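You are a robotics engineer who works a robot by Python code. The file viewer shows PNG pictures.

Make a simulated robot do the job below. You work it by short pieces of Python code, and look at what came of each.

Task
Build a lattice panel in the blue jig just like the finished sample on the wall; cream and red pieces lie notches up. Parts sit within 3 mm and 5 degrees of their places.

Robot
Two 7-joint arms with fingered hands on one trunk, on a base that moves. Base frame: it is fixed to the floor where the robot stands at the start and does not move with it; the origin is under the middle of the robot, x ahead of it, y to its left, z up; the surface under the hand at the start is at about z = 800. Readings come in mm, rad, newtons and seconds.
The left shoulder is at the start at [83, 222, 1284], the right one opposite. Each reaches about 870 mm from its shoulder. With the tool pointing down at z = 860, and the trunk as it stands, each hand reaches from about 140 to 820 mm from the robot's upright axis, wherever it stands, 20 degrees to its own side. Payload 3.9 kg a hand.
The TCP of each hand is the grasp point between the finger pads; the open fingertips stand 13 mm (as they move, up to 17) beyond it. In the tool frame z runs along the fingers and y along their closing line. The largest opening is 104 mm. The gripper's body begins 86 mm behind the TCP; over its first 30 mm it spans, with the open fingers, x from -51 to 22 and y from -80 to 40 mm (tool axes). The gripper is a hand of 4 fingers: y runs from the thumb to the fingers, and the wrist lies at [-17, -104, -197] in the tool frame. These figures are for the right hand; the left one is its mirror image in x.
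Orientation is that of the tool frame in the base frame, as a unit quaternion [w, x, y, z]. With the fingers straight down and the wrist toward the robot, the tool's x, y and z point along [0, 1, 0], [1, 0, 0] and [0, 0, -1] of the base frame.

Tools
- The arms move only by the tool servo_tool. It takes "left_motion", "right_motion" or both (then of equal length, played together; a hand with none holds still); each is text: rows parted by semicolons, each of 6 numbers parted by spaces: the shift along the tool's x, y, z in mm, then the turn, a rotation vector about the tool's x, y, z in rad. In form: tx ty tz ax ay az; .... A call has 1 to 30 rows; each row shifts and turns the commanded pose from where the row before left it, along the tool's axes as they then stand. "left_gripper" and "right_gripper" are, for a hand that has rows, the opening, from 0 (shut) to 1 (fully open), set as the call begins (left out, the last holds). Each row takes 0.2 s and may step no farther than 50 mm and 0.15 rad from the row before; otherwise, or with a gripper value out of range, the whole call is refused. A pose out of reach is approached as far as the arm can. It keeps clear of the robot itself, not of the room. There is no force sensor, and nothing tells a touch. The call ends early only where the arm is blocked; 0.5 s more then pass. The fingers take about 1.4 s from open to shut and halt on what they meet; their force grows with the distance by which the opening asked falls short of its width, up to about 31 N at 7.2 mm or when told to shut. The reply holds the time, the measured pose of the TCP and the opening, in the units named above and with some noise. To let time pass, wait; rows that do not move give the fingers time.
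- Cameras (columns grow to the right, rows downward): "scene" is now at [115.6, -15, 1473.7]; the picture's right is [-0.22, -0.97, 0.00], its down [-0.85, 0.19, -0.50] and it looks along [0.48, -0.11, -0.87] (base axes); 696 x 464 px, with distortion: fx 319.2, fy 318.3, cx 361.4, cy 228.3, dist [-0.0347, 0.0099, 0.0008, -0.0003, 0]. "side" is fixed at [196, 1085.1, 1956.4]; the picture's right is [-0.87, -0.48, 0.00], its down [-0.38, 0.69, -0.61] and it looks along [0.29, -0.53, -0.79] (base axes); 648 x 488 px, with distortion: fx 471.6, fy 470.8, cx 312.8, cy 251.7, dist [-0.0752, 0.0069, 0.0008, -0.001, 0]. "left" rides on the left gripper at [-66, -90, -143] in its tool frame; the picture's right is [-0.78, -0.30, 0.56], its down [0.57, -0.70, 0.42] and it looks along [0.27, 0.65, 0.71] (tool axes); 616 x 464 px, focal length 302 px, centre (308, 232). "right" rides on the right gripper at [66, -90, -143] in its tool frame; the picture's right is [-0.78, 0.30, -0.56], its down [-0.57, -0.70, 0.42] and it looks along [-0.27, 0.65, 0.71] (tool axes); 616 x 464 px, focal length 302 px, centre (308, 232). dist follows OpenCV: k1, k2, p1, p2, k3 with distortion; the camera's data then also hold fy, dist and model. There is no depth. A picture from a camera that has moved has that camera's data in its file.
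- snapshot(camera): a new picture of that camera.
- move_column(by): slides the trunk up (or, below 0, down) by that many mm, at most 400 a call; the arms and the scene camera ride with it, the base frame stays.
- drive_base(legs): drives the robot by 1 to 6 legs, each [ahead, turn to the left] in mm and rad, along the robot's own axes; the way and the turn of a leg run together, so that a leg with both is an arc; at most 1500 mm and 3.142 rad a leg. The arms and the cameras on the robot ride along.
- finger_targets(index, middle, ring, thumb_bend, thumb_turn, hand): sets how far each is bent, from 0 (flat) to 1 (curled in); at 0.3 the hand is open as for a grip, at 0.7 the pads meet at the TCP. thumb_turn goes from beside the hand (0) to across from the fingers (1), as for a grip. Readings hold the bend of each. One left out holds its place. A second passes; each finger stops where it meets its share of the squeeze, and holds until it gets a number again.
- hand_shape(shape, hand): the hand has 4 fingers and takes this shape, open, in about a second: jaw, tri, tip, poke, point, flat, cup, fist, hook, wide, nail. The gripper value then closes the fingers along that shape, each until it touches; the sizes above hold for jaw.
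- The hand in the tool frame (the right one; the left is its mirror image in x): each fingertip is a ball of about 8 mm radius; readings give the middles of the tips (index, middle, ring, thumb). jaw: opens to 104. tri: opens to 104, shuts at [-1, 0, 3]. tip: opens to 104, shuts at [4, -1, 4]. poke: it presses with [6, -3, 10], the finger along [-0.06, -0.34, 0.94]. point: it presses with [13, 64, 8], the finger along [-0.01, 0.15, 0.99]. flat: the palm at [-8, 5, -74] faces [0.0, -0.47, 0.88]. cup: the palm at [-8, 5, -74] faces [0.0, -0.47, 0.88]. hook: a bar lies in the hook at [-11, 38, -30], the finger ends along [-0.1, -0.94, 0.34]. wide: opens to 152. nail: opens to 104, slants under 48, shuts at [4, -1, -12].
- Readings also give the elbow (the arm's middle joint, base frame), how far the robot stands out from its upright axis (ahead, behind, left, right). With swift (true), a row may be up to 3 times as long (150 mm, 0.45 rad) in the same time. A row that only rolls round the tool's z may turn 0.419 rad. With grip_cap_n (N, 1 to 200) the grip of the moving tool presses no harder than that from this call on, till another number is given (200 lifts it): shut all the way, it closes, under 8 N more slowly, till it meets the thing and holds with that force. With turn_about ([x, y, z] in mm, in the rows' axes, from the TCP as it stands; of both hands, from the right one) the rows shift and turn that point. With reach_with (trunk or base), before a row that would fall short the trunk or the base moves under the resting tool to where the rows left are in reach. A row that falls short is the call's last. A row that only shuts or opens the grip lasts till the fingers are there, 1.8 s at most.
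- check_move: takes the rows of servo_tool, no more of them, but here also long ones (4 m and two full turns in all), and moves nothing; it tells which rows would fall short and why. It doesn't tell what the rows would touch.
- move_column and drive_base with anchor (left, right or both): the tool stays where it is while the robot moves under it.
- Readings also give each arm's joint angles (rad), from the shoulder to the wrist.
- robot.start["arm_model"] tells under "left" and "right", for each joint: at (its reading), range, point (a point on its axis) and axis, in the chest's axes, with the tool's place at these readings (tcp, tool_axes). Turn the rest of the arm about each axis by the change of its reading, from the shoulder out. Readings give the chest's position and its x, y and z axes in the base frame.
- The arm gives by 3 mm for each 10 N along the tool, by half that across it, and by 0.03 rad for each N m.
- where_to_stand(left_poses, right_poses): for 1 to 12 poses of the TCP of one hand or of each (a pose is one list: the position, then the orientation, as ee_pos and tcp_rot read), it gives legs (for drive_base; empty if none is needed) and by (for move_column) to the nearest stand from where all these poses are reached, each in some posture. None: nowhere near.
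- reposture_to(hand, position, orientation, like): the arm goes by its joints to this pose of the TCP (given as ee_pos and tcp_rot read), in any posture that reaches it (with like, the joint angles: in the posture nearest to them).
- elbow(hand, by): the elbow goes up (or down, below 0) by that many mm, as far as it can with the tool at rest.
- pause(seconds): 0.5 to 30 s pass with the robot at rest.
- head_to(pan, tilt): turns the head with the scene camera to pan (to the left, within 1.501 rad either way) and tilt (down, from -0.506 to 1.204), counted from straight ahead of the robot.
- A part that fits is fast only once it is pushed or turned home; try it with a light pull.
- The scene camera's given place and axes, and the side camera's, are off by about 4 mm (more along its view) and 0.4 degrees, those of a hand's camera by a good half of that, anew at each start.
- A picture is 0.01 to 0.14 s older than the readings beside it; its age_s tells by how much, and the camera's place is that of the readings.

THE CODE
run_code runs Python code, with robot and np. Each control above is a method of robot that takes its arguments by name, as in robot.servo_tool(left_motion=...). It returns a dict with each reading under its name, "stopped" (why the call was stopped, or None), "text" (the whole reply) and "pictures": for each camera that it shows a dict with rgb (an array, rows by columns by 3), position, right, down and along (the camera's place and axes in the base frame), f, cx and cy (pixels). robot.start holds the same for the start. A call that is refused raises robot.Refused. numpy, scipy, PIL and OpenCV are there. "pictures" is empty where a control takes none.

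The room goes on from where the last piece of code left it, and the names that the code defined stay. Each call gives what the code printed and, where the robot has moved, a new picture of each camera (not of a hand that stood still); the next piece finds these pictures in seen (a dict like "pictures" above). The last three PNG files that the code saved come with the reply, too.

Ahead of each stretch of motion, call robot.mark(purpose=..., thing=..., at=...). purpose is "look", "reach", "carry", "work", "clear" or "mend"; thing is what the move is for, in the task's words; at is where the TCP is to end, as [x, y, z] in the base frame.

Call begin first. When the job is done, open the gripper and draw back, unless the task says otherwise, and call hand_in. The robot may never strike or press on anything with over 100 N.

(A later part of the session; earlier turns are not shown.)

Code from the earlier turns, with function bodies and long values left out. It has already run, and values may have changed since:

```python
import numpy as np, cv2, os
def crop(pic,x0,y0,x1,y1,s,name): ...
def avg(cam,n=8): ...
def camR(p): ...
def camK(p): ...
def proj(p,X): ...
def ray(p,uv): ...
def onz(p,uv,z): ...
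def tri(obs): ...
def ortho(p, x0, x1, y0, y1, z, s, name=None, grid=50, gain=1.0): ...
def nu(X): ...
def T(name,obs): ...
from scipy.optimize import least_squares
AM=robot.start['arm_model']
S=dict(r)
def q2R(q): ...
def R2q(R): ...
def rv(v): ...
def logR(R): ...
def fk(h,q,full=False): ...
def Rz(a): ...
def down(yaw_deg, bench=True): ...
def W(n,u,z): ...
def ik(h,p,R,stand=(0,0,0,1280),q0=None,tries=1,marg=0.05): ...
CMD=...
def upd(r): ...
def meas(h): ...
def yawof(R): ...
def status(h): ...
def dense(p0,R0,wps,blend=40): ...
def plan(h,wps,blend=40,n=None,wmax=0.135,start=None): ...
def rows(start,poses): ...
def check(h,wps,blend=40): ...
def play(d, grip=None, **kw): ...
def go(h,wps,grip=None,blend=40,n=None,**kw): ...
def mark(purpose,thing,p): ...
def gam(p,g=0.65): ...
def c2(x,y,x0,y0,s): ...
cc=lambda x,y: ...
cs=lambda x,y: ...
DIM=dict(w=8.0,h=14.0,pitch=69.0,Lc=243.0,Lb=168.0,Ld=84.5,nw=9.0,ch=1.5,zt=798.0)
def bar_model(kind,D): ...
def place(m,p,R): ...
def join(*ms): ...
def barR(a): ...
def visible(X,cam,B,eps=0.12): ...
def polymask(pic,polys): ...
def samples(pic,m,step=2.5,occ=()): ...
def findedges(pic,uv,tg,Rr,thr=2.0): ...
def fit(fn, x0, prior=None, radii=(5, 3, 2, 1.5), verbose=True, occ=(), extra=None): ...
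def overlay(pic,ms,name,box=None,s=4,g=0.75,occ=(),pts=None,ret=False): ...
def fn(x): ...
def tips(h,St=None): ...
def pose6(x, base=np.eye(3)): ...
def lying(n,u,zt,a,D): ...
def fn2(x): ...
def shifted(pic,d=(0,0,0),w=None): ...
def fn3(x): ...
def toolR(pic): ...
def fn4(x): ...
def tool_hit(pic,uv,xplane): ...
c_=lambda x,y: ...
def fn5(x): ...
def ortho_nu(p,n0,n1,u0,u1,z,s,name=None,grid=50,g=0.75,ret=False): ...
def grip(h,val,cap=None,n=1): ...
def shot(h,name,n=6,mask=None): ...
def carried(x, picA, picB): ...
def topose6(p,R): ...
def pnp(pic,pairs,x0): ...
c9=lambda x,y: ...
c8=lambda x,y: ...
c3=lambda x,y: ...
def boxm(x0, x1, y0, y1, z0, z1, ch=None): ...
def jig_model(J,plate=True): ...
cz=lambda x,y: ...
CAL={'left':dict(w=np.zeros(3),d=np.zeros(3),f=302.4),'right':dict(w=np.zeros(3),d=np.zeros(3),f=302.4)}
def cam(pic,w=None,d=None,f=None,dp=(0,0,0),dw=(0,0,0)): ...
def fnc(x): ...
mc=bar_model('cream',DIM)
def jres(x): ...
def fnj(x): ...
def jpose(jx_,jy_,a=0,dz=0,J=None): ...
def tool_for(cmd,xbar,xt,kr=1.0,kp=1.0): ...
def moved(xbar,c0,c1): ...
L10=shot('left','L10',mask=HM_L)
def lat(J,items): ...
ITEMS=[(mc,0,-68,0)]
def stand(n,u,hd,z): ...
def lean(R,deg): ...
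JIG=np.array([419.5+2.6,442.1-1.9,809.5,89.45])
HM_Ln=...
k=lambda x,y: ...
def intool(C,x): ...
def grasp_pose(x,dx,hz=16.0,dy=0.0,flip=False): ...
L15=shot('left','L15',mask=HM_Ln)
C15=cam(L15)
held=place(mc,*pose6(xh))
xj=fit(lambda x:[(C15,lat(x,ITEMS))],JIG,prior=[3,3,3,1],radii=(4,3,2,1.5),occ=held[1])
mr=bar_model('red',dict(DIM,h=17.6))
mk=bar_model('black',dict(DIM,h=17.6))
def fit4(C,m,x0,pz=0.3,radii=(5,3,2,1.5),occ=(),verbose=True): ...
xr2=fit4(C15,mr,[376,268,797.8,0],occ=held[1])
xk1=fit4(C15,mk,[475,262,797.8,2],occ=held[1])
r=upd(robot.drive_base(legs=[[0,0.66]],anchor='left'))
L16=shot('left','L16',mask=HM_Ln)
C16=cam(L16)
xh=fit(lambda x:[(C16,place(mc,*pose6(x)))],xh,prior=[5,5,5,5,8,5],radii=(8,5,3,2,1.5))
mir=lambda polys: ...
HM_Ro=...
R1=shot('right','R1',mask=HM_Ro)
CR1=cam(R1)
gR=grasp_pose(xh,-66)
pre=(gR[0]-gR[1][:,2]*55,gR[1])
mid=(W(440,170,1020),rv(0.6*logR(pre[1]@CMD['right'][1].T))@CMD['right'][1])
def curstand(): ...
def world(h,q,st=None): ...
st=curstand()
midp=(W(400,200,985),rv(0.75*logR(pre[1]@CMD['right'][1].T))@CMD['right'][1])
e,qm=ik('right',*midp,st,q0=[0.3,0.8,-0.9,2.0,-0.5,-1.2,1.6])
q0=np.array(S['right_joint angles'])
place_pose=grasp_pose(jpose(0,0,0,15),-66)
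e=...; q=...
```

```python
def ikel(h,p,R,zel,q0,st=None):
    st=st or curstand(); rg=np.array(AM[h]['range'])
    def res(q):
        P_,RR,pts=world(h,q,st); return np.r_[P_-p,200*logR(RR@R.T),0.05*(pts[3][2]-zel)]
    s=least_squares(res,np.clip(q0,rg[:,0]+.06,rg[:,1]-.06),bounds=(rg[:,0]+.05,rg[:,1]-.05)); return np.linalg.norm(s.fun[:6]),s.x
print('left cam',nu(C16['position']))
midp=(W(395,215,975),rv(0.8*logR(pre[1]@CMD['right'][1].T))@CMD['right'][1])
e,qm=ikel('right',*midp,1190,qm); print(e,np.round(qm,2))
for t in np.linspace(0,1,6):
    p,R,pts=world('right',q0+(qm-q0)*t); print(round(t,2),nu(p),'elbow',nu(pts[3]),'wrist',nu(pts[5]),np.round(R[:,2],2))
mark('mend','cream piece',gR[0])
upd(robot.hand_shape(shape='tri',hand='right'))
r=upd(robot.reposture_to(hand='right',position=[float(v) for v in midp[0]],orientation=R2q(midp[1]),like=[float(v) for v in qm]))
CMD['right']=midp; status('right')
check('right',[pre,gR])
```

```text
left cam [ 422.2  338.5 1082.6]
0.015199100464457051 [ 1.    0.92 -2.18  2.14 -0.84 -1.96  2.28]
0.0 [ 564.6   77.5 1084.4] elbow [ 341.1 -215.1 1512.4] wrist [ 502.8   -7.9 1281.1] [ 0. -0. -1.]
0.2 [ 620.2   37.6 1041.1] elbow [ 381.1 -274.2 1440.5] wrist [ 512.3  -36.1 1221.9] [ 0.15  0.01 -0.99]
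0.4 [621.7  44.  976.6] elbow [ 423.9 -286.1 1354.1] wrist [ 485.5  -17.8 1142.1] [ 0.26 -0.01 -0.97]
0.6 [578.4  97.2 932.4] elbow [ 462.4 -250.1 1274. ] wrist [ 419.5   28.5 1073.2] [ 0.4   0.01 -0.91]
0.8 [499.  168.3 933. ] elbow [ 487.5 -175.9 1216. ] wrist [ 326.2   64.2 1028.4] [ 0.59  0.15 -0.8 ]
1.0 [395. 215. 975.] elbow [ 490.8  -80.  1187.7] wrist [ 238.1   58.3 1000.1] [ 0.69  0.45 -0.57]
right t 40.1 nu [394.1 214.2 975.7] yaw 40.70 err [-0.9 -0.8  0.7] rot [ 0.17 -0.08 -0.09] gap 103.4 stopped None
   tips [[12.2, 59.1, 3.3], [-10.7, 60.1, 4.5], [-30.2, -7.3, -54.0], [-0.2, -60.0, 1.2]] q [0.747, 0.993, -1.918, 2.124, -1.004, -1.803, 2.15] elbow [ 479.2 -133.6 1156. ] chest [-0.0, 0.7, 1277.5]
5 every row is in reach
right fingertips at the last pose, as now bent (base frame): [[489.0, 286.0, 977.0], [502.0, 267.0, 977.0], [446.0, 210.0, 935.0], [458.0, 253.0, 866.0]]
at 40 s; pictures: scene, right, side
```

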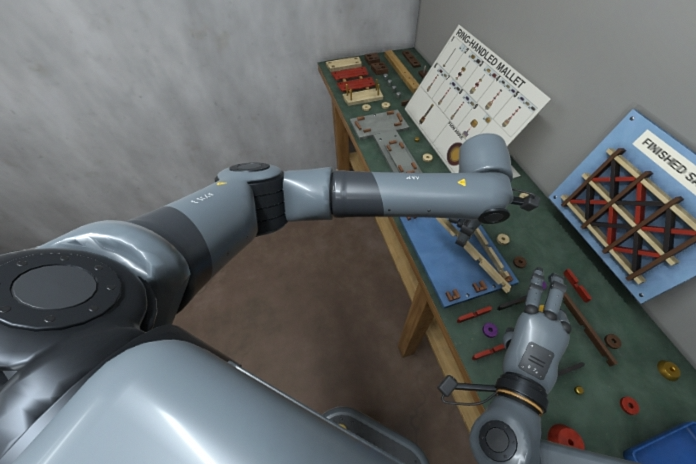

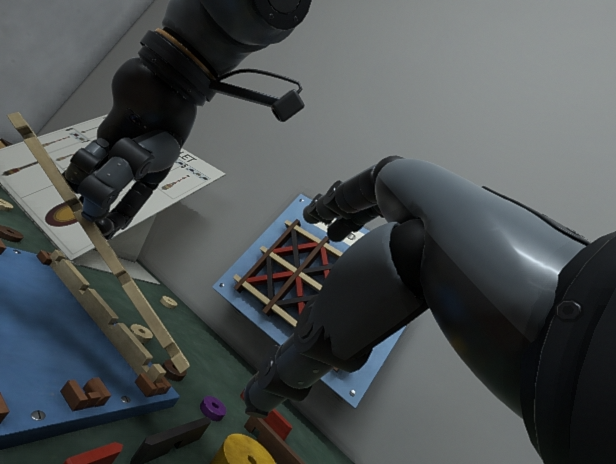

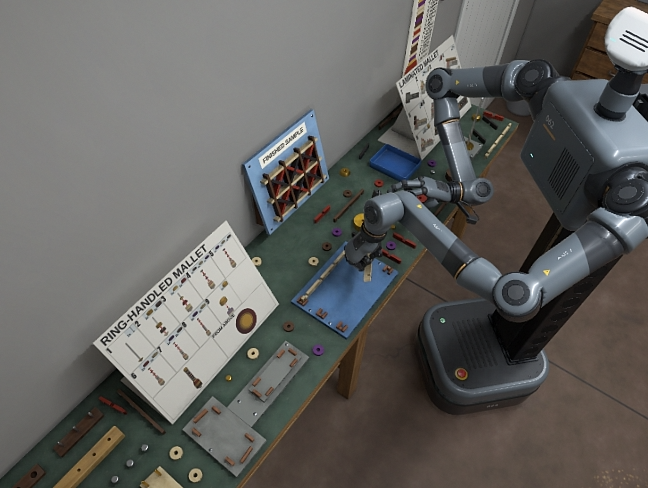

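```python
R2=shot('right','R2',mask=HM_Ro+[[(60,140),(150,10),(320,0),(310,125),(200,110),(170,200),(110,240),(65,200)]])
L17=shot('left','L17',mask=HM_Ln); C17=cam(L17)
held=place(mc,*pose6(xh))
LAT=lambda x:lat(x,ITEMS)
lviews=[L10,L15,L16]; rviews=[R1,R2]
def withocc(M,B): return (M[0],M[1]+list(B))
def fnc2(x):
    J=x[:4]; dl=x[4:7]; dr=x[7:10]; wr=x[10:13]; dp=x[13:].reshape(-1,3); M=LAT(J); o=[]
    for i,p_ in enumerate(lviews): o.append((cam(p_,d=dl,dp=dp[i]),M if p_ is L10 else withocc(M,held[1])))
    for i,p_ in enumerate(rviews): o.append((cam(p_,d=dr,w=wr,dp=dp[i+len(lviews)]),withocc(M,held[1])))
    return o
x0=np.r_[JIG,CAL['left']['d'],0,0,0,0,0,0,np.zeros(15)]
xc=fit(fnc2,x0,prior=[3,3,3,1]+[0.3]*3+[0.8]*3+[0.08]*3+[0.15]*15,radii=(6,4,3,2,1.5))
F=fnc2(xc); overlay(*F[3],'a.png',box=(0,0,200,240),s=5); overlay(F[4][0],[F[4][1],held],'b.png',box=(0,100,400,464),s=3,pts=[(F[4][0]['tcp']+F[4][0]['Rt']@t,8) for t in S['right_fingertips']])
```

```text
fit n [735, 793, 793, 460, 322] rms 0.77 x [421.96, 439.98, 809.76, 89.56, -2.48, 3.74, 0.7, 0.69, 1.06, 5.49, 0.18, -0.04, -0.11, -0.34, 0.47, 0.73, -0.27, 0.14, -0.65, 0.81, -0.45, -0.47, -0.46, -0.48, -0.2, 0.26, 0.31, 0.58] sd [0.17, 0.2, 0.23, 0.01, 0.19, 0.16, 0.23, 0.32, 0.3, 0.35, 0.04, 0.04, 0.02, 0.13, 0.12, 0.11, 0.1, 0.1, 0.1, 0.1, 0.1, 0.1, 0.13, 0.13, 0.14, 0.14, 0.13, 0.13]
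overlay box (0, 0, 200, 240) scale 5.0
overlay box (0, 100, 400, 464) scale 3.0
at 40 s; pictures: a.png, b.png
```

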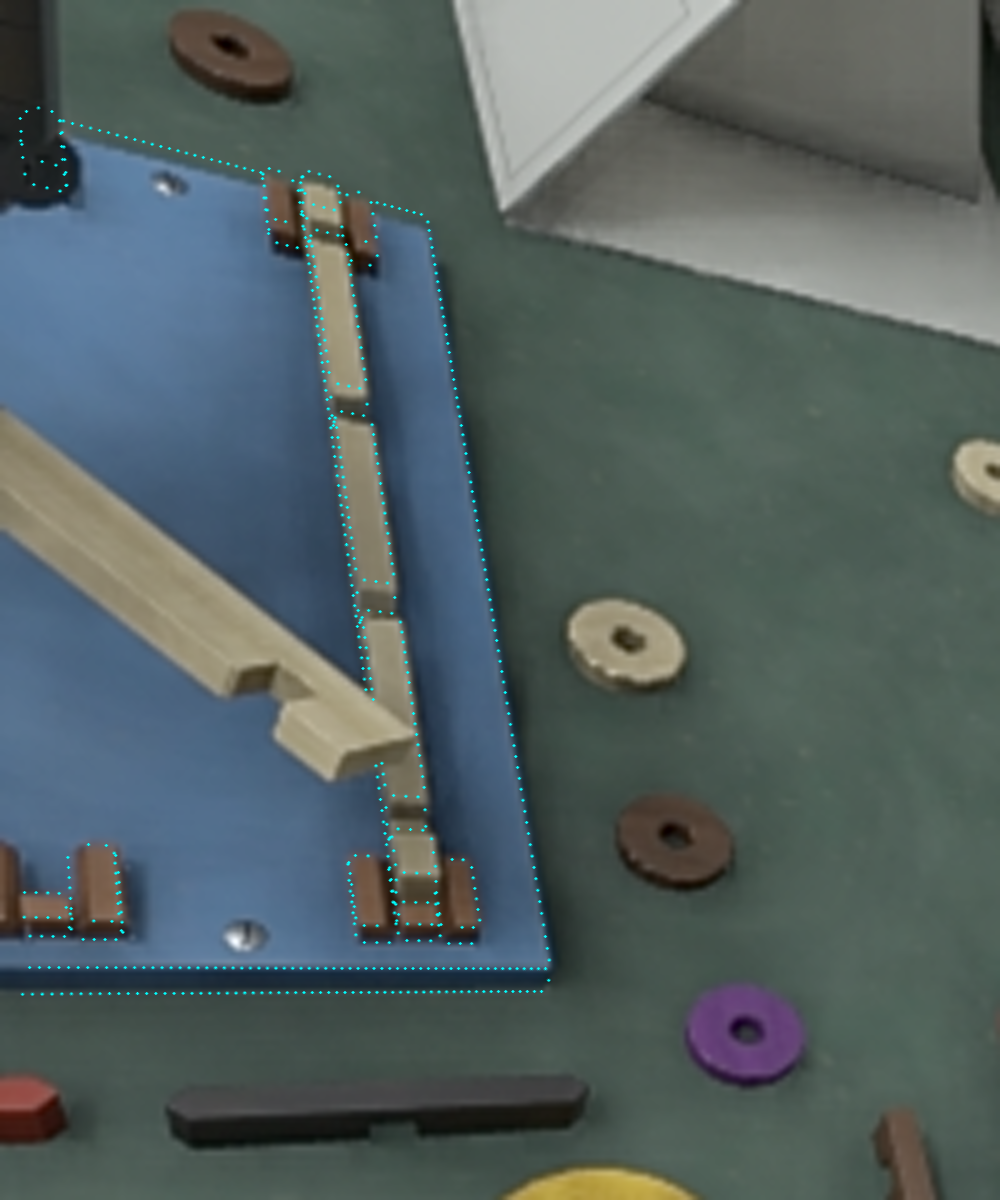

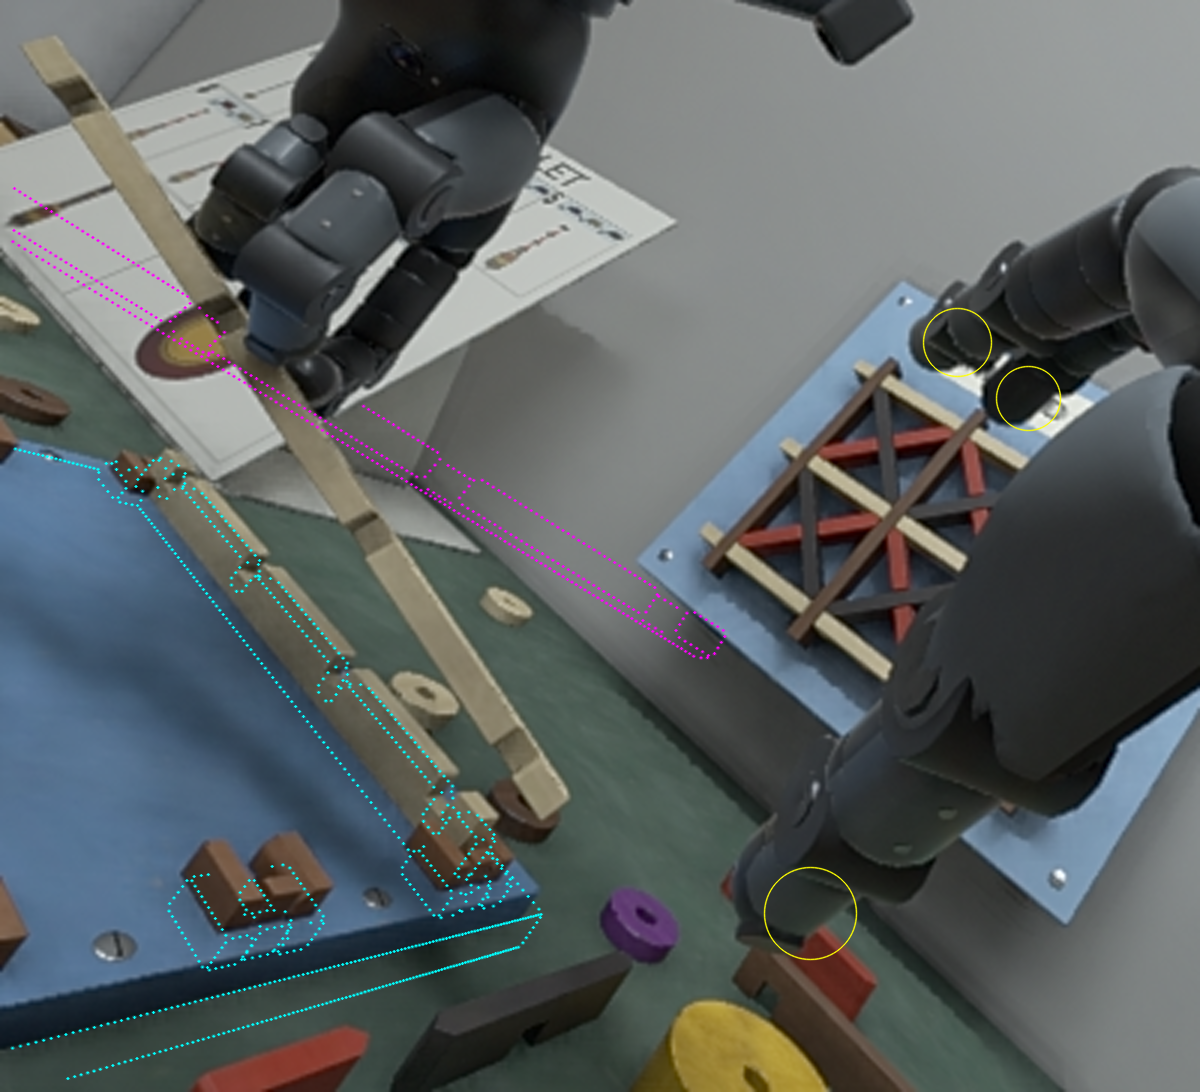

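```python
status('left')
overlay(C17,[held],'a.png',box=(0,0,616,464),s=2.4)
overlay(cam(R2),[withocc(LAT(JIG),[])],'b.png',box=(0,100,400,464),s=3,pts=[(cam(R2)['tcp']+cam(R2)['Rt']@t,8) for t in S['right_fingertips']])
p,R=meas('right'); print(R.T@(R2['position']-p), R2['age_s'])
```

```text
left t 40.1 nu [384.4 393.8 914.4] yaw 46.91 err [ 1.4 -1.9 -0.5] rot [0.13 0.07 0.13] gap 12.5 stopped None
   tips [[-8.3, 11.8, -12.6], [11.5, -2.1, -56.1], [30.0, -4.5, -62.7], [-0.4, -17.1, -13.0]] q [0.916, 0.496, -1.075, 1.585, 0.862, -1.504, 1.182] elbow [  17.2  440.2 1138.7] chest [-0.0, 0.7, 1277.5]
overlay box (0, 0, 616, 464) scale 2.0
overlay box (0, 100, 400, 464) scale 3.0
[  65.79636732  -90.63944409 -142.70882671] 0.072
at 40 s; pictures: a.png, b.png
```

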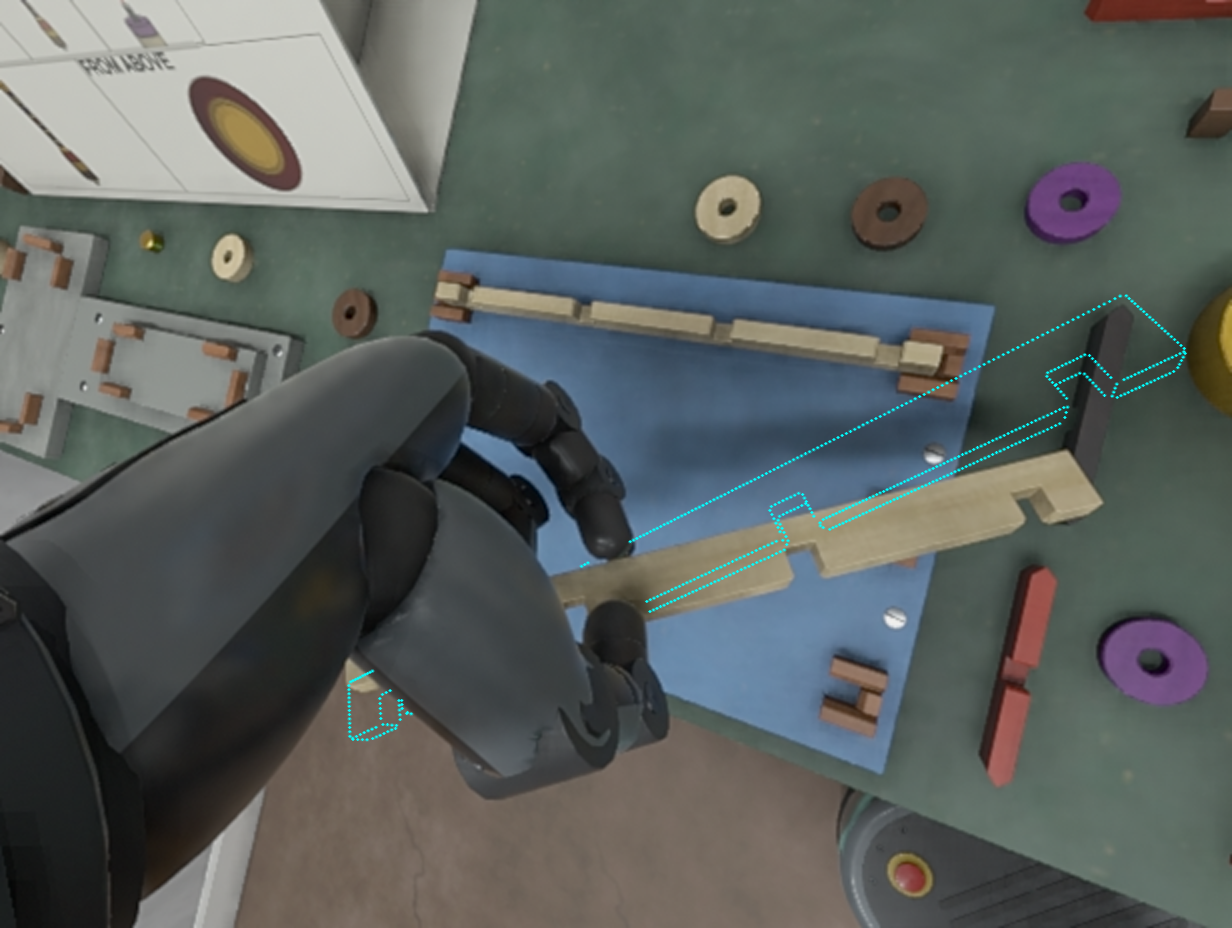

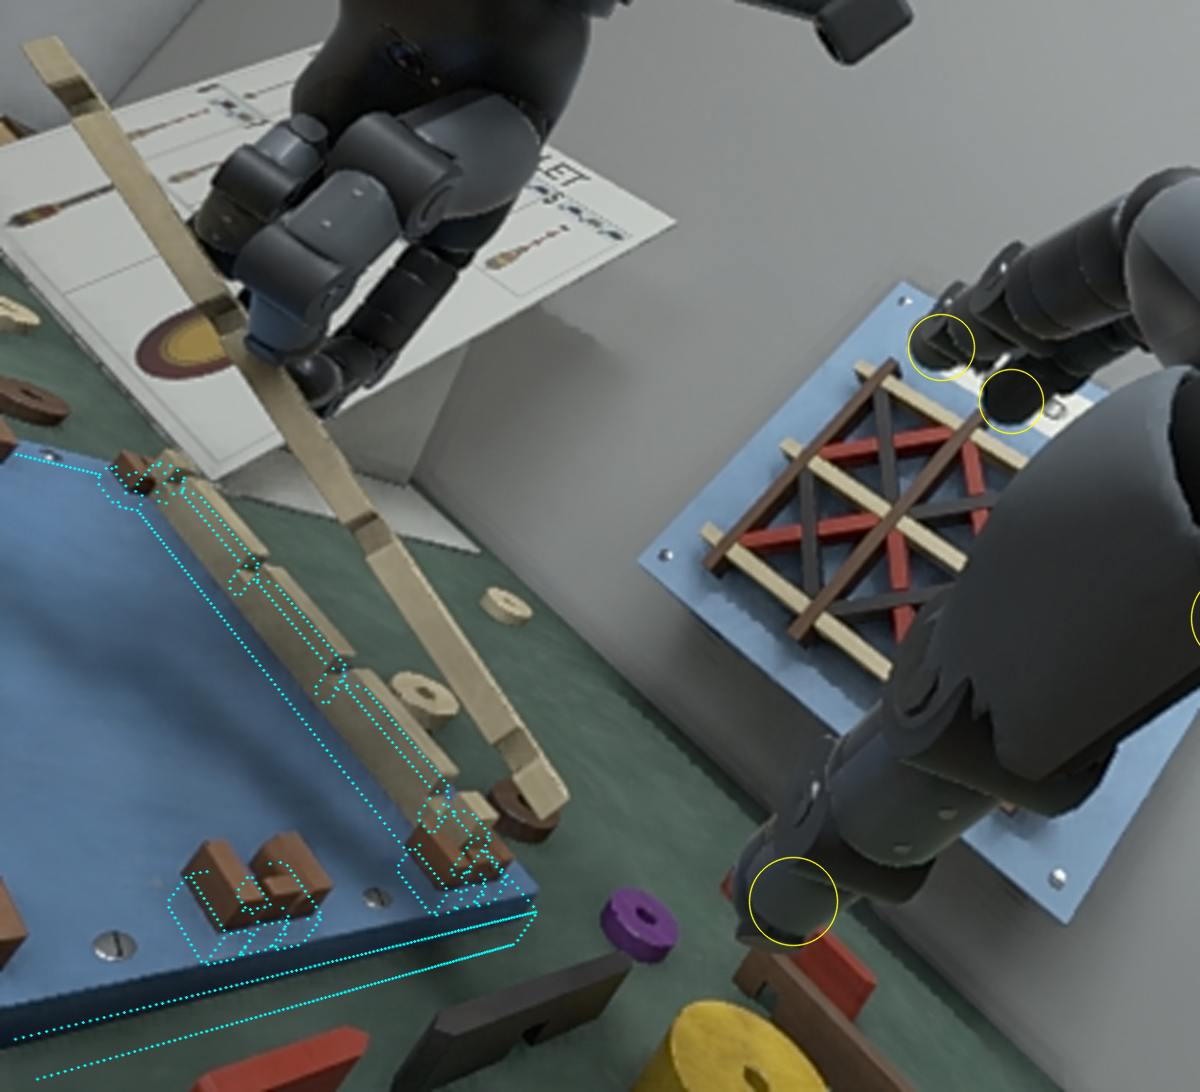

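```python
k2=lambda x,y:(x/2,y/2); k3=lambda x,y:c2(x,y,0,100,3)
xh=pnp(C17,[((-120,-4,0),k2(1067,450)),((-120,-4,18),k2(1102,502)),((-106.5,-4,9),k2(1037,487)),((-97.5,-4,9),k2(1013,495)),((-38.5,-4,9),k2(813,545)),((-29.5,-4,9),k2(784,553)),((120,-4,18),k2(347,678))],np.array([405,384,910,125,-65,-25.]))
held=place(mc,*pose6(xh))
CR2=cam(R2)
x=fit(lambda x:[(CR2,withocc(LAT(x),held[1]))],JIG+[0,0,6,0],prior=[4,4,4,.3],radii=(6,4,3,2,1.5))
CR1=cam(R1); xh16=np.array([405.35, 384.48, 917.12, 129.63, -66, -0.43]); held16=place(mc,*pose6(xh16))
x_=fit(lambda x:[(CR1,withocc(LAT(x),held16[1]))],JIG+[0,0,5,0],prior=[4,4,4,.3],radii=(5,3,2,1.5))
overlay(CR2,[withocc(LAT(x),held[1]),held],'b.png',box=(0,100,300,464),s=3)
overlay(CR1,[withocc(LAT(x_),held16[1])],'a.png',box=(0,0,200,240),s=5)
```

```text
pnp [397.99 384.37 884.73 118.19 -66.88 -12.97] rms 0.95
fit n [463] rms 0.90 x [424.82, 444.22, 814.43, 89.19] sd [0.15, 0.11, 0.1, 0.03]
fit n [489] rms 0.81 x [424.32, 444.82, 808.99, 89.52] sd [0.04, 0.17, 0.23, 0.02]
overlay box (0, 100, 300, 464) scale 3.0
overlay box (0, 0, 200, 240) scale 5.0
at 40 s; pictures: b.png, a.png
```

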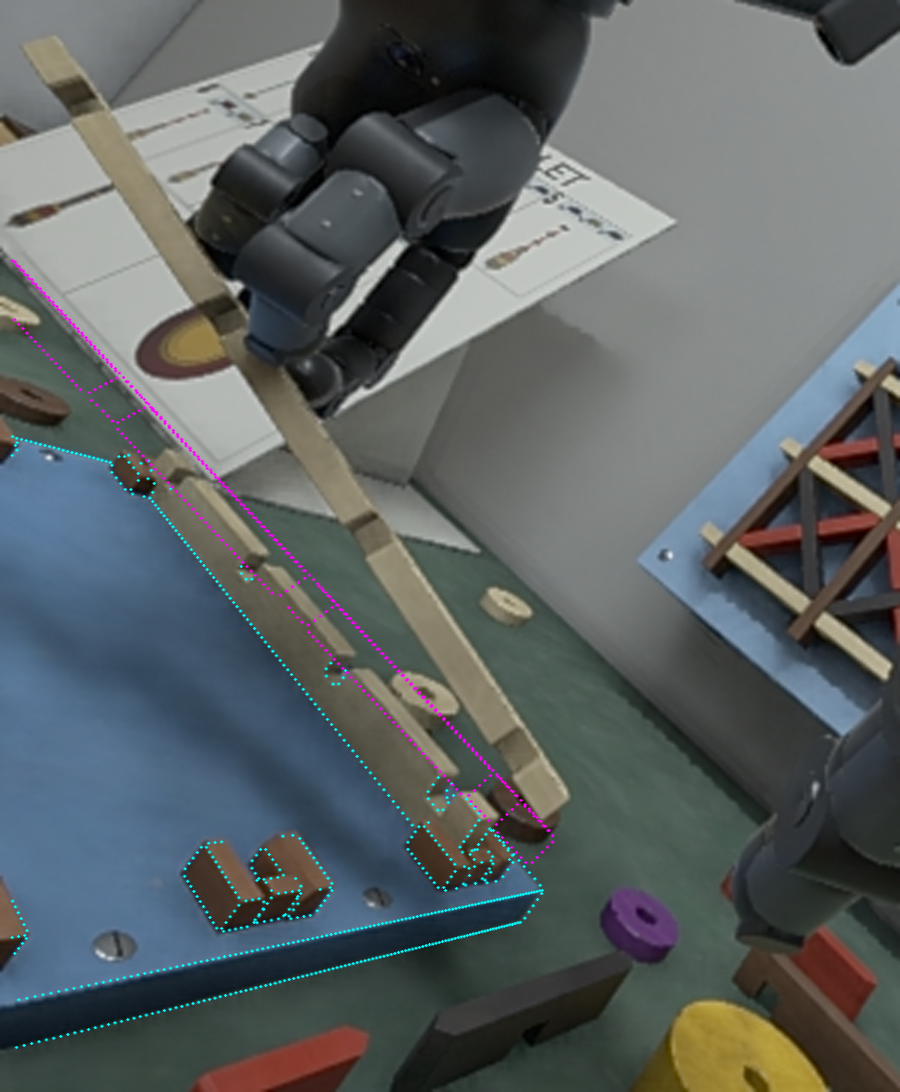

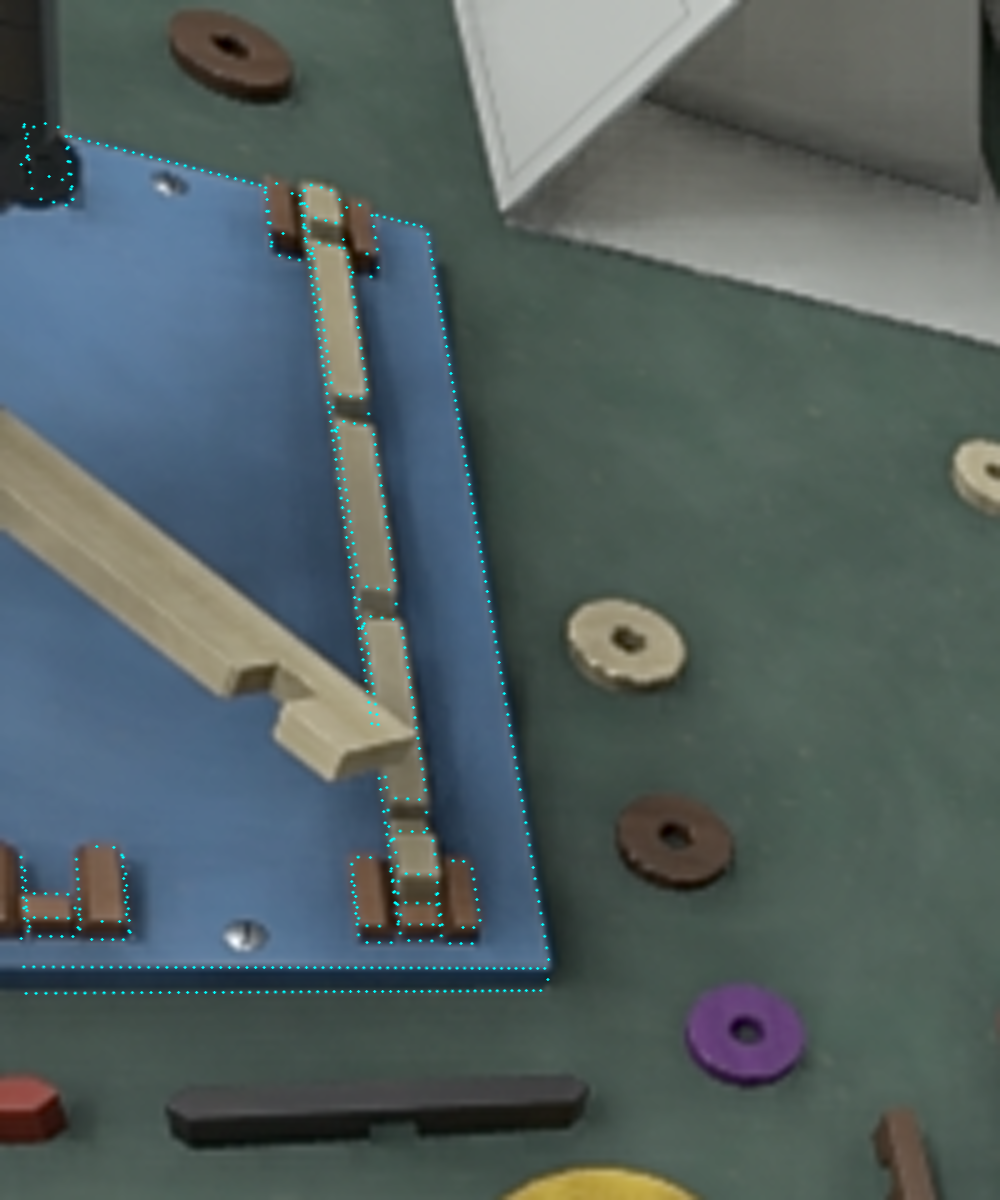

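```python
xjR=x.copy()
xjL=fit(lambda x:[(C17,withocc(LAT(x),held[1]))],JIG,prior=[3,3,3,1],radii=(4,3,2,1.5))
off=W(*(xjR-xjL)[:3]); print(nu(off))
C17s=shifted(C17,off); C17s['src']=L17
pairs=[(C17s,(-120,-4,0),k2(1067,450)),(C17s,(-120,-4,18),k2(1102,502)),(C17s,(-106.5,-4,9),k2(1037,487)),(C17s,(-97.5,-4,9),k2(1013,495)),(C17s,(-38.5,-4,9),k2(813,545)),(C17s,(-29.5,-4,9),k2(784,553)),
  (CR2,(-120,-4,18),k3(568,797)),(CR2,(-120,4,18),k3(545,817)),(CR2,(120,-4,18),k3(58,37)),(CR2,(120,4,18),k3(22,45))]
def res(x):
    p,R=pose6(x); return np.concatenate([proj(C,p+R@np.array(X))-uv for C,X,uv in pairs])
s=least_squares(res,[405,384,910,120,-65,-25.]); print(np.round(s.x,1),np.round(s.fun,1))
xh=fit(lambda x:[(C17s,place(mc,*pose6(x))),(CR2,place(mc,*pose6(x)))],s.x,prior=[5,5,5,5,8,5],radii=(3,2,1.5))
held=place(mc,*pose6(xh))
overlay(CR2,[held],'b.png',box=(0,100,300,464),s=3); overlay(C17s,[held],'a.png',box=(150,180,616,400),s=3)
p,R=pose6(xh); print('ends',nu(p+R@[-120,4,9]),nu(p+R@[120,4,9]))
for t in S['left_fingertips']: print('tip in bar frame',np.round(R.T@(C17['tcp']+off+C17['Rt']@t-p),1))
```

```text
fit n [744] rms 0.86 x [420.59, 440.11, 808.99, 89.63] sd [0.03, 0.03, 0.1, 0.01]
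[4.2 4.1 5.4]
[404.5 386.7 911.6 117.9 -71.8 -21.4] [-0.5  0.6 -0.3  1.3  1.3  0.4 -1.4 -0.   1.3 -1.6  0.8 -2.   1.  -0.6
 -0.8  0.  -0.5 -1.  -0.6 -0.3]
fit n [331, 333] rms 0.86 x [404.37, 386.39, 910.85, 118.07, -70.93, -21.47] sd [0.03, 0.05, 0.03, 0.02, 0.12, 0.02]
overlay box (0, 100, 300, 464) scale 3.0
overlay box (150, 180, 616, 400) scale 3.0
ends [448.1 283.5 866.1] [343.  480.6 954. ]
tip in bar frame [ 21.  -10.9  -6.1]
tip in bar frame [ 57.3 -43.1   5.2]
tip in bar frame [ 76.4 -41.2  10.2]
tip in bar frame [ 25.  -13.9  23.4]
at 40 s; pictures: b.png, a.png
```

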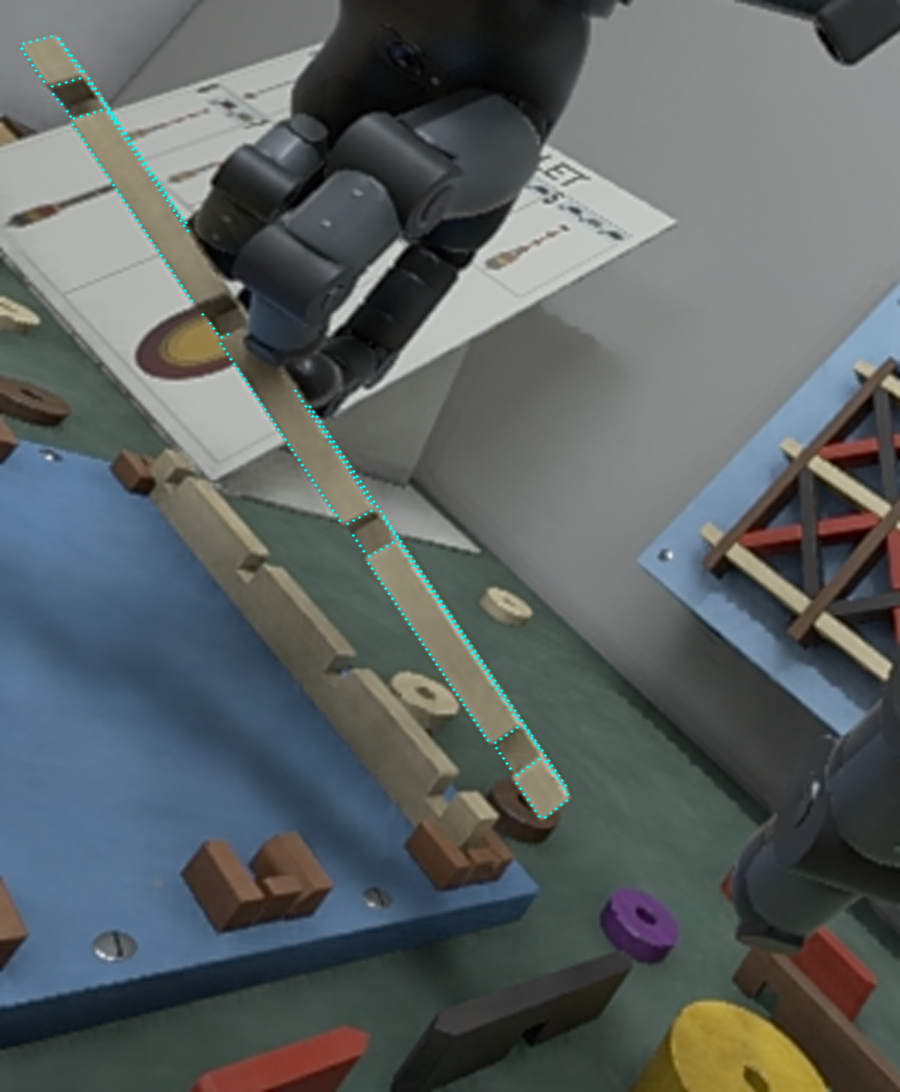

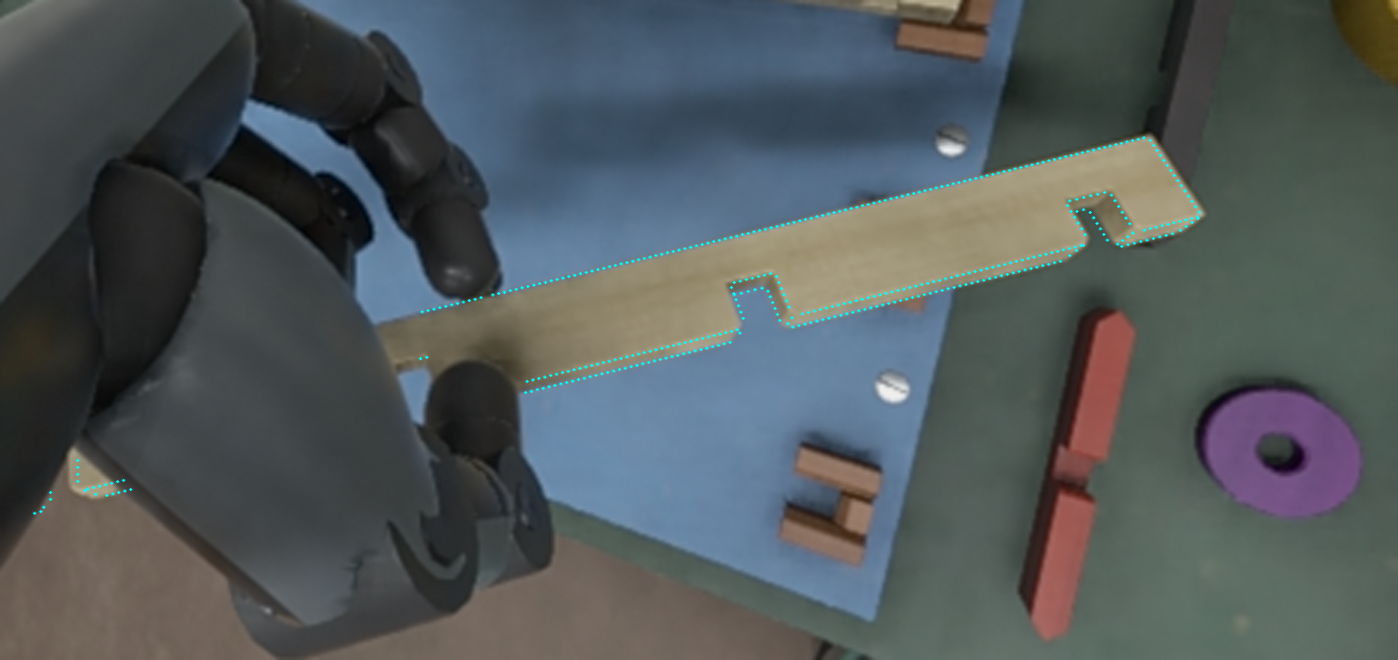

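```python
CAL['right']['d']=np.array([1.3,-2.5,-3.3])
p,R=pose6(xh); xt_=topose6(p+CR2['Rt']@CAL['right']['d'],R)
gR=grasp_pose(xt_,-64,16,dy=1.0); pre=(gR[0]-gR[1][:,2]*45,gR[1]); print(nu(gR[0]),nu(pre[0]))
env=np.array([[-51,-69,-60],[-51,-80,-86],[22,-80,-86],[-51,40,-86],[0,-45,-10],[66,-110,-143],[-17,-104,-197]])
print([nu(gR[0]+gR[1]@e).tolist() for e in env])
check('right',[(pre[0],pre[1],48),(gR[0],gR[1],30)],blend=20)
q=S['right_joint angles']
for p,R in plan('right',[pre,gR]):
    e,q=ik('right',p,R,curstand(),q0=q); print(round(e,1),np.round(q,2),nu(world('right',q)[2][3]))
```

```text
[416.4 323.2 893. ] [381.4 298.4 906.6]
[[361.0, 258.7, 831.8], [335.8, 246.1, 830.1], [303.8, 306.0, 856.8], [389.9, 227.9, 935.6], [388.3, 324.5, 856.4], [226.7, 315.4, 863.8], [223.7, 216.6, 855.2]]
7 every row is in reach
right fingertips at the last pose, as now bent (base frame): [[479.0, 265.0, 948.0], [488.0, 245.0, 940.0], [417.0, 217.0, 892.0], [431.0, 278.0, 840.0]]
0.0 [ 0.72  0.92 -1.89  2.05 -1.   -1.84  2.19] [ 467.7 -121.5 1139.6]
0.0 [ 0.68  0.78 -1.84  1.88 -1.   -1.91  2.27] [ 448.5  -98.4 1108.1]
0.1 [ 0.63  0.64 -1.79  1.69 -1.01 -1.96  2.35] [ 423.5  -78.  1079.7]
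0.1 [ 0.54  0.5  -1.68  1.48 -1.07 -1.96  2.44] [ 387.9  -65.7 1049.6]
0.1 [ 0.54  0.38 -1.63  1.27 -1.04 -1.93  2.56] [ 366.   -41.6 1039.1]
0.0 [ 0.55  0.36 -1.62  1.2  -1.01 -1.89  2.6 ] [ 365.2  -34.5 1040.4]
at 40 s; pictures: scene, side
```

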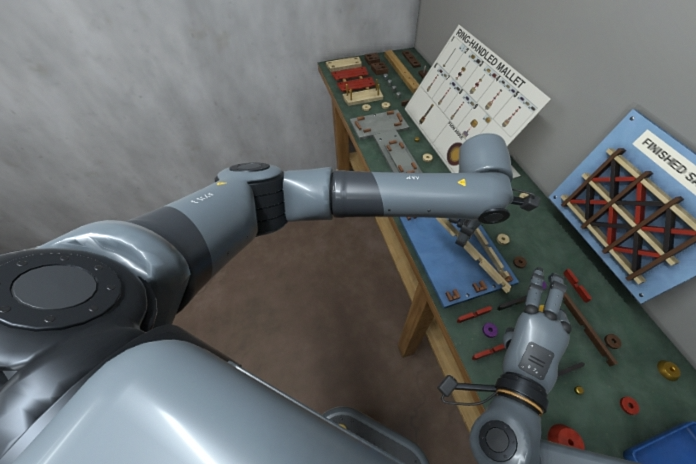

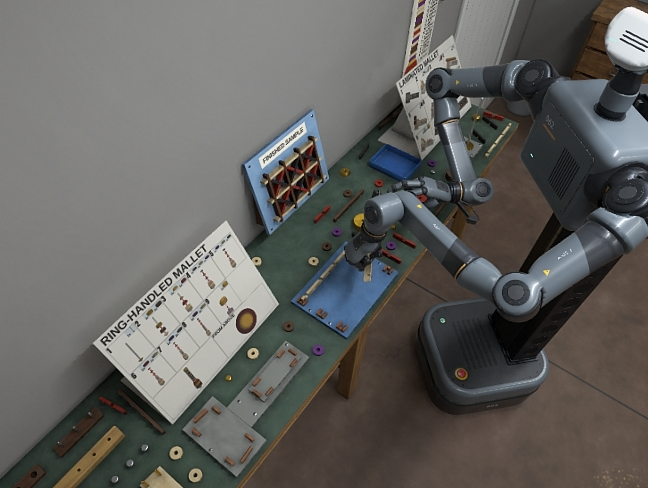

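```python
r=go('right',[(pre[0],pre[1],48),(gR[0],gR[1],30)],blend=20,grip=0.36)
HM_R=mir([[(0,262),(120,185),(210,153),(285,185),(328,250),(305,292),(288,300),(300,310),(343,312),(350,345),(338,368),(245,385),(180,325),(70,464),(0,464)]])
R3=shot('right','R3',n=3,mask=HM_R); CR3=cam(R3); L18=shot('left','L18',n=3,mask=HM_Ln); status('left')
overlay(CR3,[place(mc,*pose6(xt_))],'a.png',box=(0,0,616,464),s=2.4,pts=[(CR3['tcp']+CR3['Rt']@t,8) for t in S['right_fingertips']])
crop(gam(L18),100,100,616,464,2.5,'b.png')
```

```text
right t 42.0 nu [417.1 324.  891.9] yaw -18.83 err [ 0.7  0.8 -1.1] rot [ 0.07 -0.2   0.02] gap 37.1 stopped None
   tips [[8.7, 26.1, 3.7], [-11.7, 26.2, 3.7], [-30.2, -7.3, -54.0], [0.6, -27.0, 3.1]] q [0.408, 0.333, -1.405, 1.166, -1.246, -1.763, 2.553] elbow [ 337.6  -59.6 1023.2] chest [-0.5, 0.1, 1278.6]
left t 42.0 nu [384.4 394.  914.2] yaw 46.91 err [ 1.4 -1.7 -0.7] rot [0.13 0.07 0.13] gap 12.2 stopped None
   tips [[-8.3, 11.8, -12.6], [11.5, -2.1, -56.1], [30.0, -4.5, -62.7], [-0.3, -17.5, -13.0]] q [0.915, 0.494, -1.075, 1.583, 0.862, -1.503, 1.18] elbow [  16.6  437.6 1139.3] chest [-0.5, 0.1, 1278.6]
overlay box (0, 0, 616, 464) scale 2.0
at 42 s; pictures: scene, right, side, a.png, b.png
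```

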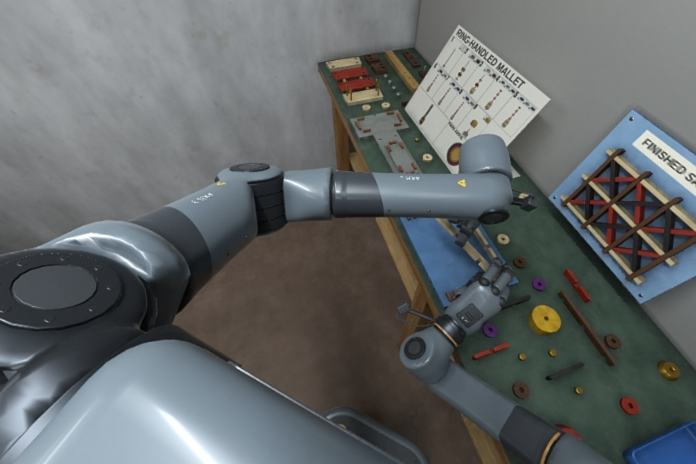

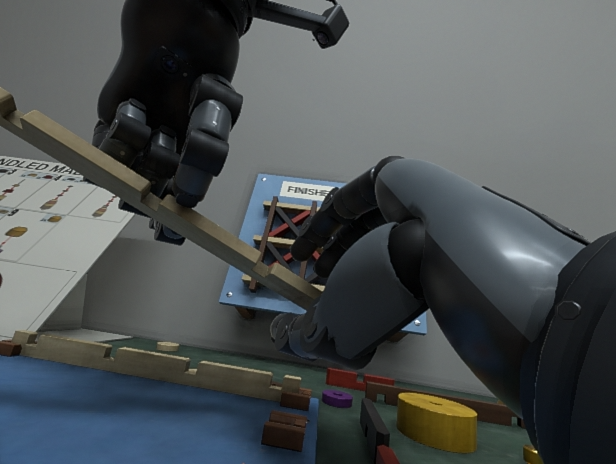

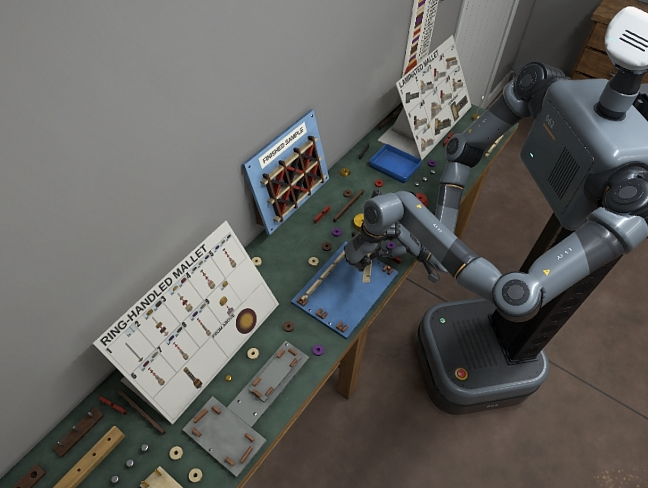

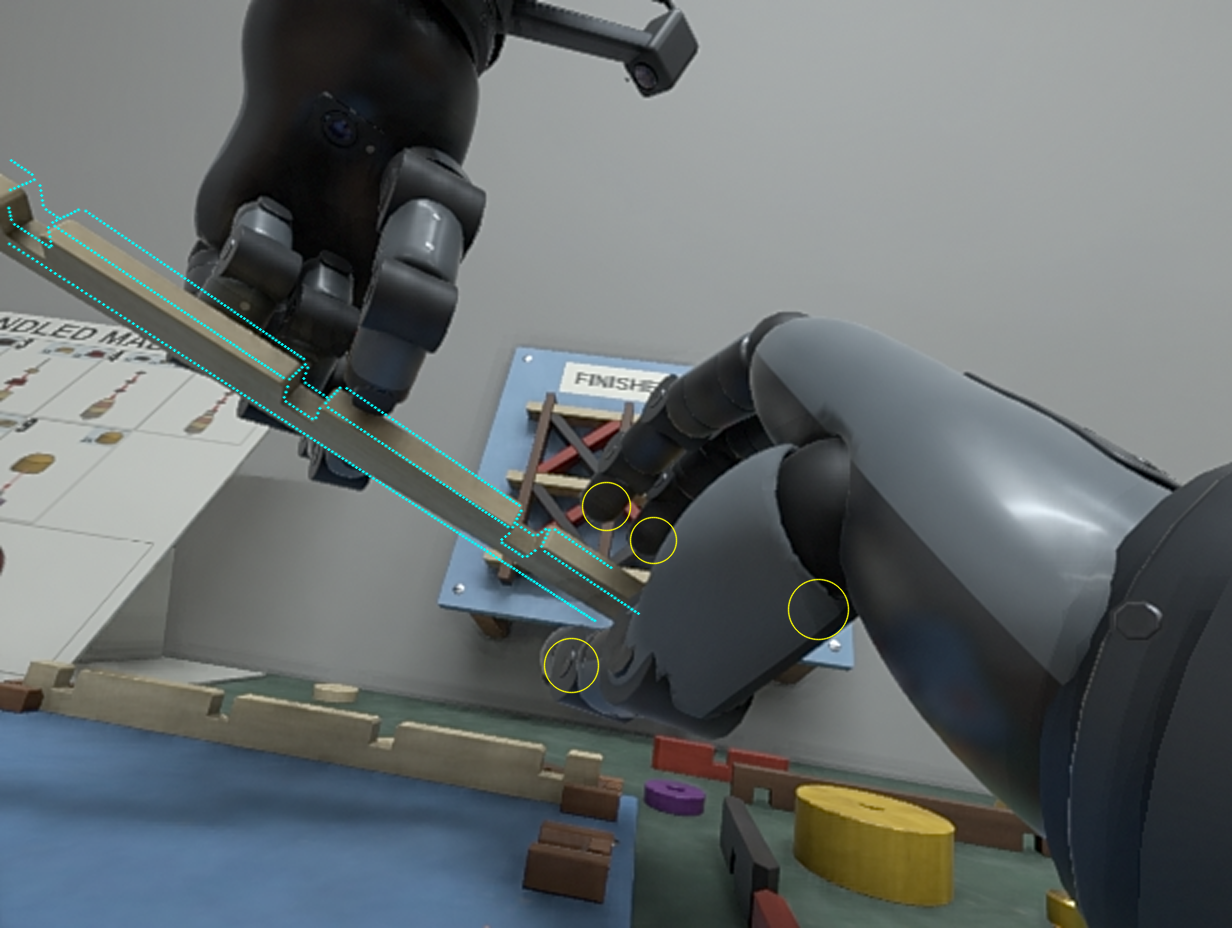

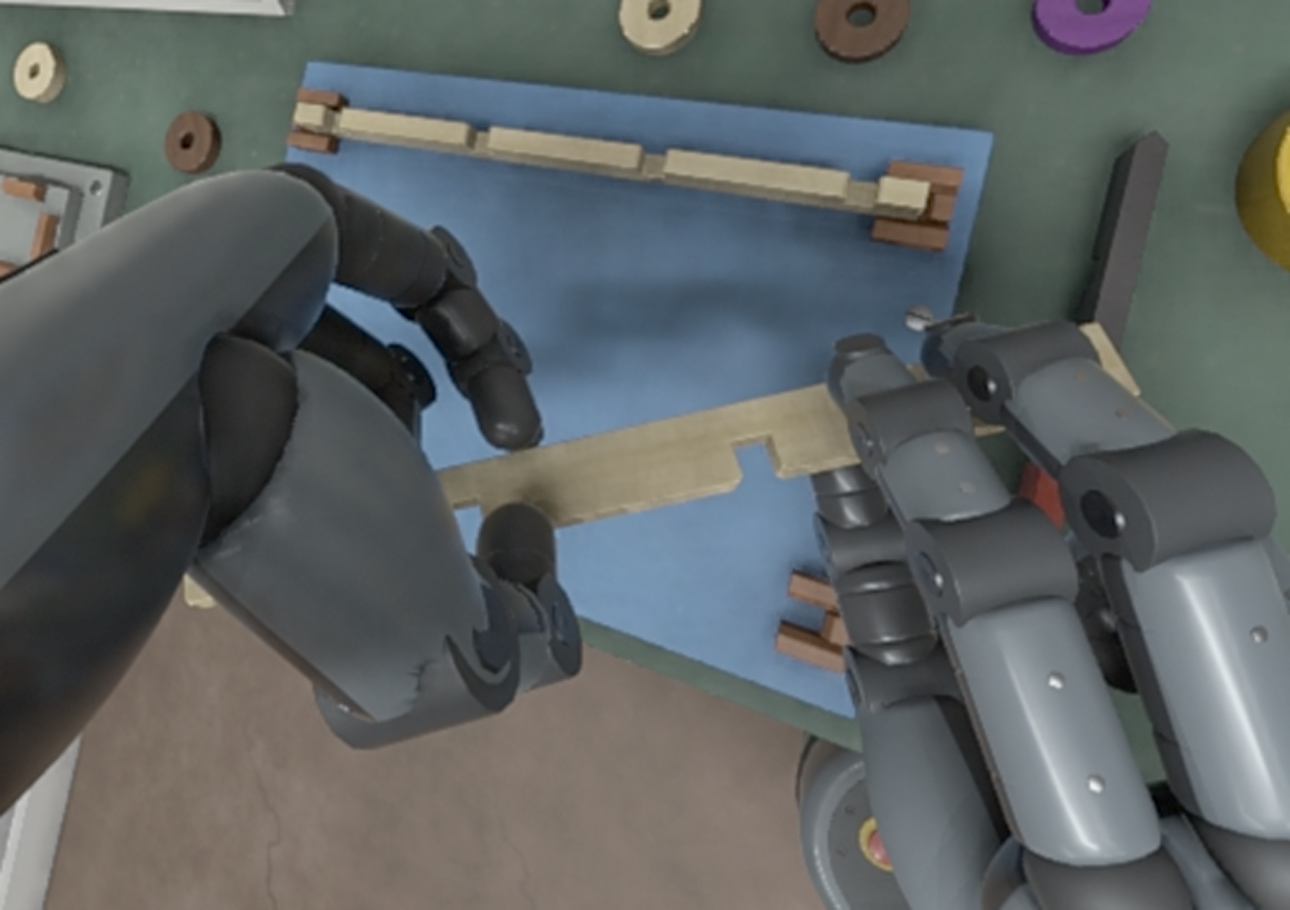

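```python
r=grip('right',0,14,n=3)
HM_Rc=mir([[(0,262),(120,185),(210,153),(280,185),(326,258),(314,285),(300,297),(332,300),(338,338),(302,347),(250,362),(180,325),(70,464),(0,464)]])
R4=shot('right','R4',n=3,mask=HM_Rc+[[(90,100),(130,0),(260,0),(245,120),(200,212),(150,195)]]); CR4=cam(R4); status('left')
xh=fit(lambda x:[(CR4,place(mc,*pose6(x)))],xt_,prior=[5,5,5,5,8,5],radii=(10,7,5,3,2,1.5))
print([np.round(v,3) for v in intool(CR4,xh)])
overlay(CR4,[place(mc,*pose6(xh))],'a.png',box=(0,0,450,400),s=3,pts=[(CR4['tcp']+CR4['Rt']@t,8) for t in S['right_fingertips']])
```

```text
right t 44.4 nu [417.  323.9 891.9] yaw -18.64 err [ 0.6  0.7 -1.1] rot [ 0.   -0.18  0.08] gap 2.1 stopped None
   tips [[7.1, 9.3, 3.7], [-10.4, 8.4, 3.7], [-29.7, -7.8, -60.8], [-0.6, -9.7, 3.1]] q [0.408, 0.335, -1.405, 1.169, -1.246, -1.761, 2.552] elbow [ 337.6  -59.6 1023.2] chest [-0.3, 0.0, 1278.6]
left t 44.4 nu [384.6 394.1 914.4] yaw 46.91 err [ 1.6 -1.6 -0.5] rot [0.13 0.07 0.13] gap 11.1 stopped None
   tips [[-8.4, 12.1, -11.2], [11.5, -2.1, -56.1], [30.0, -4.5, -62.7], [-0.3, -17.5, -13.0]] q [0.915, 0.496, -1.075, 1.583, 0.862, -1.503, 1.18] elbow [  16.6  437.6 1139.3] chest [-0.3, 0.0, 1278.6]
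fit n [387] rms 0.69 x [400.68, 384.9, 910.6, 117.4, -67.92, -19.09] sd [0.22, 0.12, 0.05, 0.21, 0.11, 0.04]
[array([63.829, -0.514, 16.059]), array([[ 0.999, -0.031,  0.031],
       [-0.033, -0.998,  0.05 ],
       [ 0.029, -0.051, -0.998]])]
overlay box (0, 0, 450, 400) scale 3.0
at 44 s; pictures: scene, right, side, a.png
```

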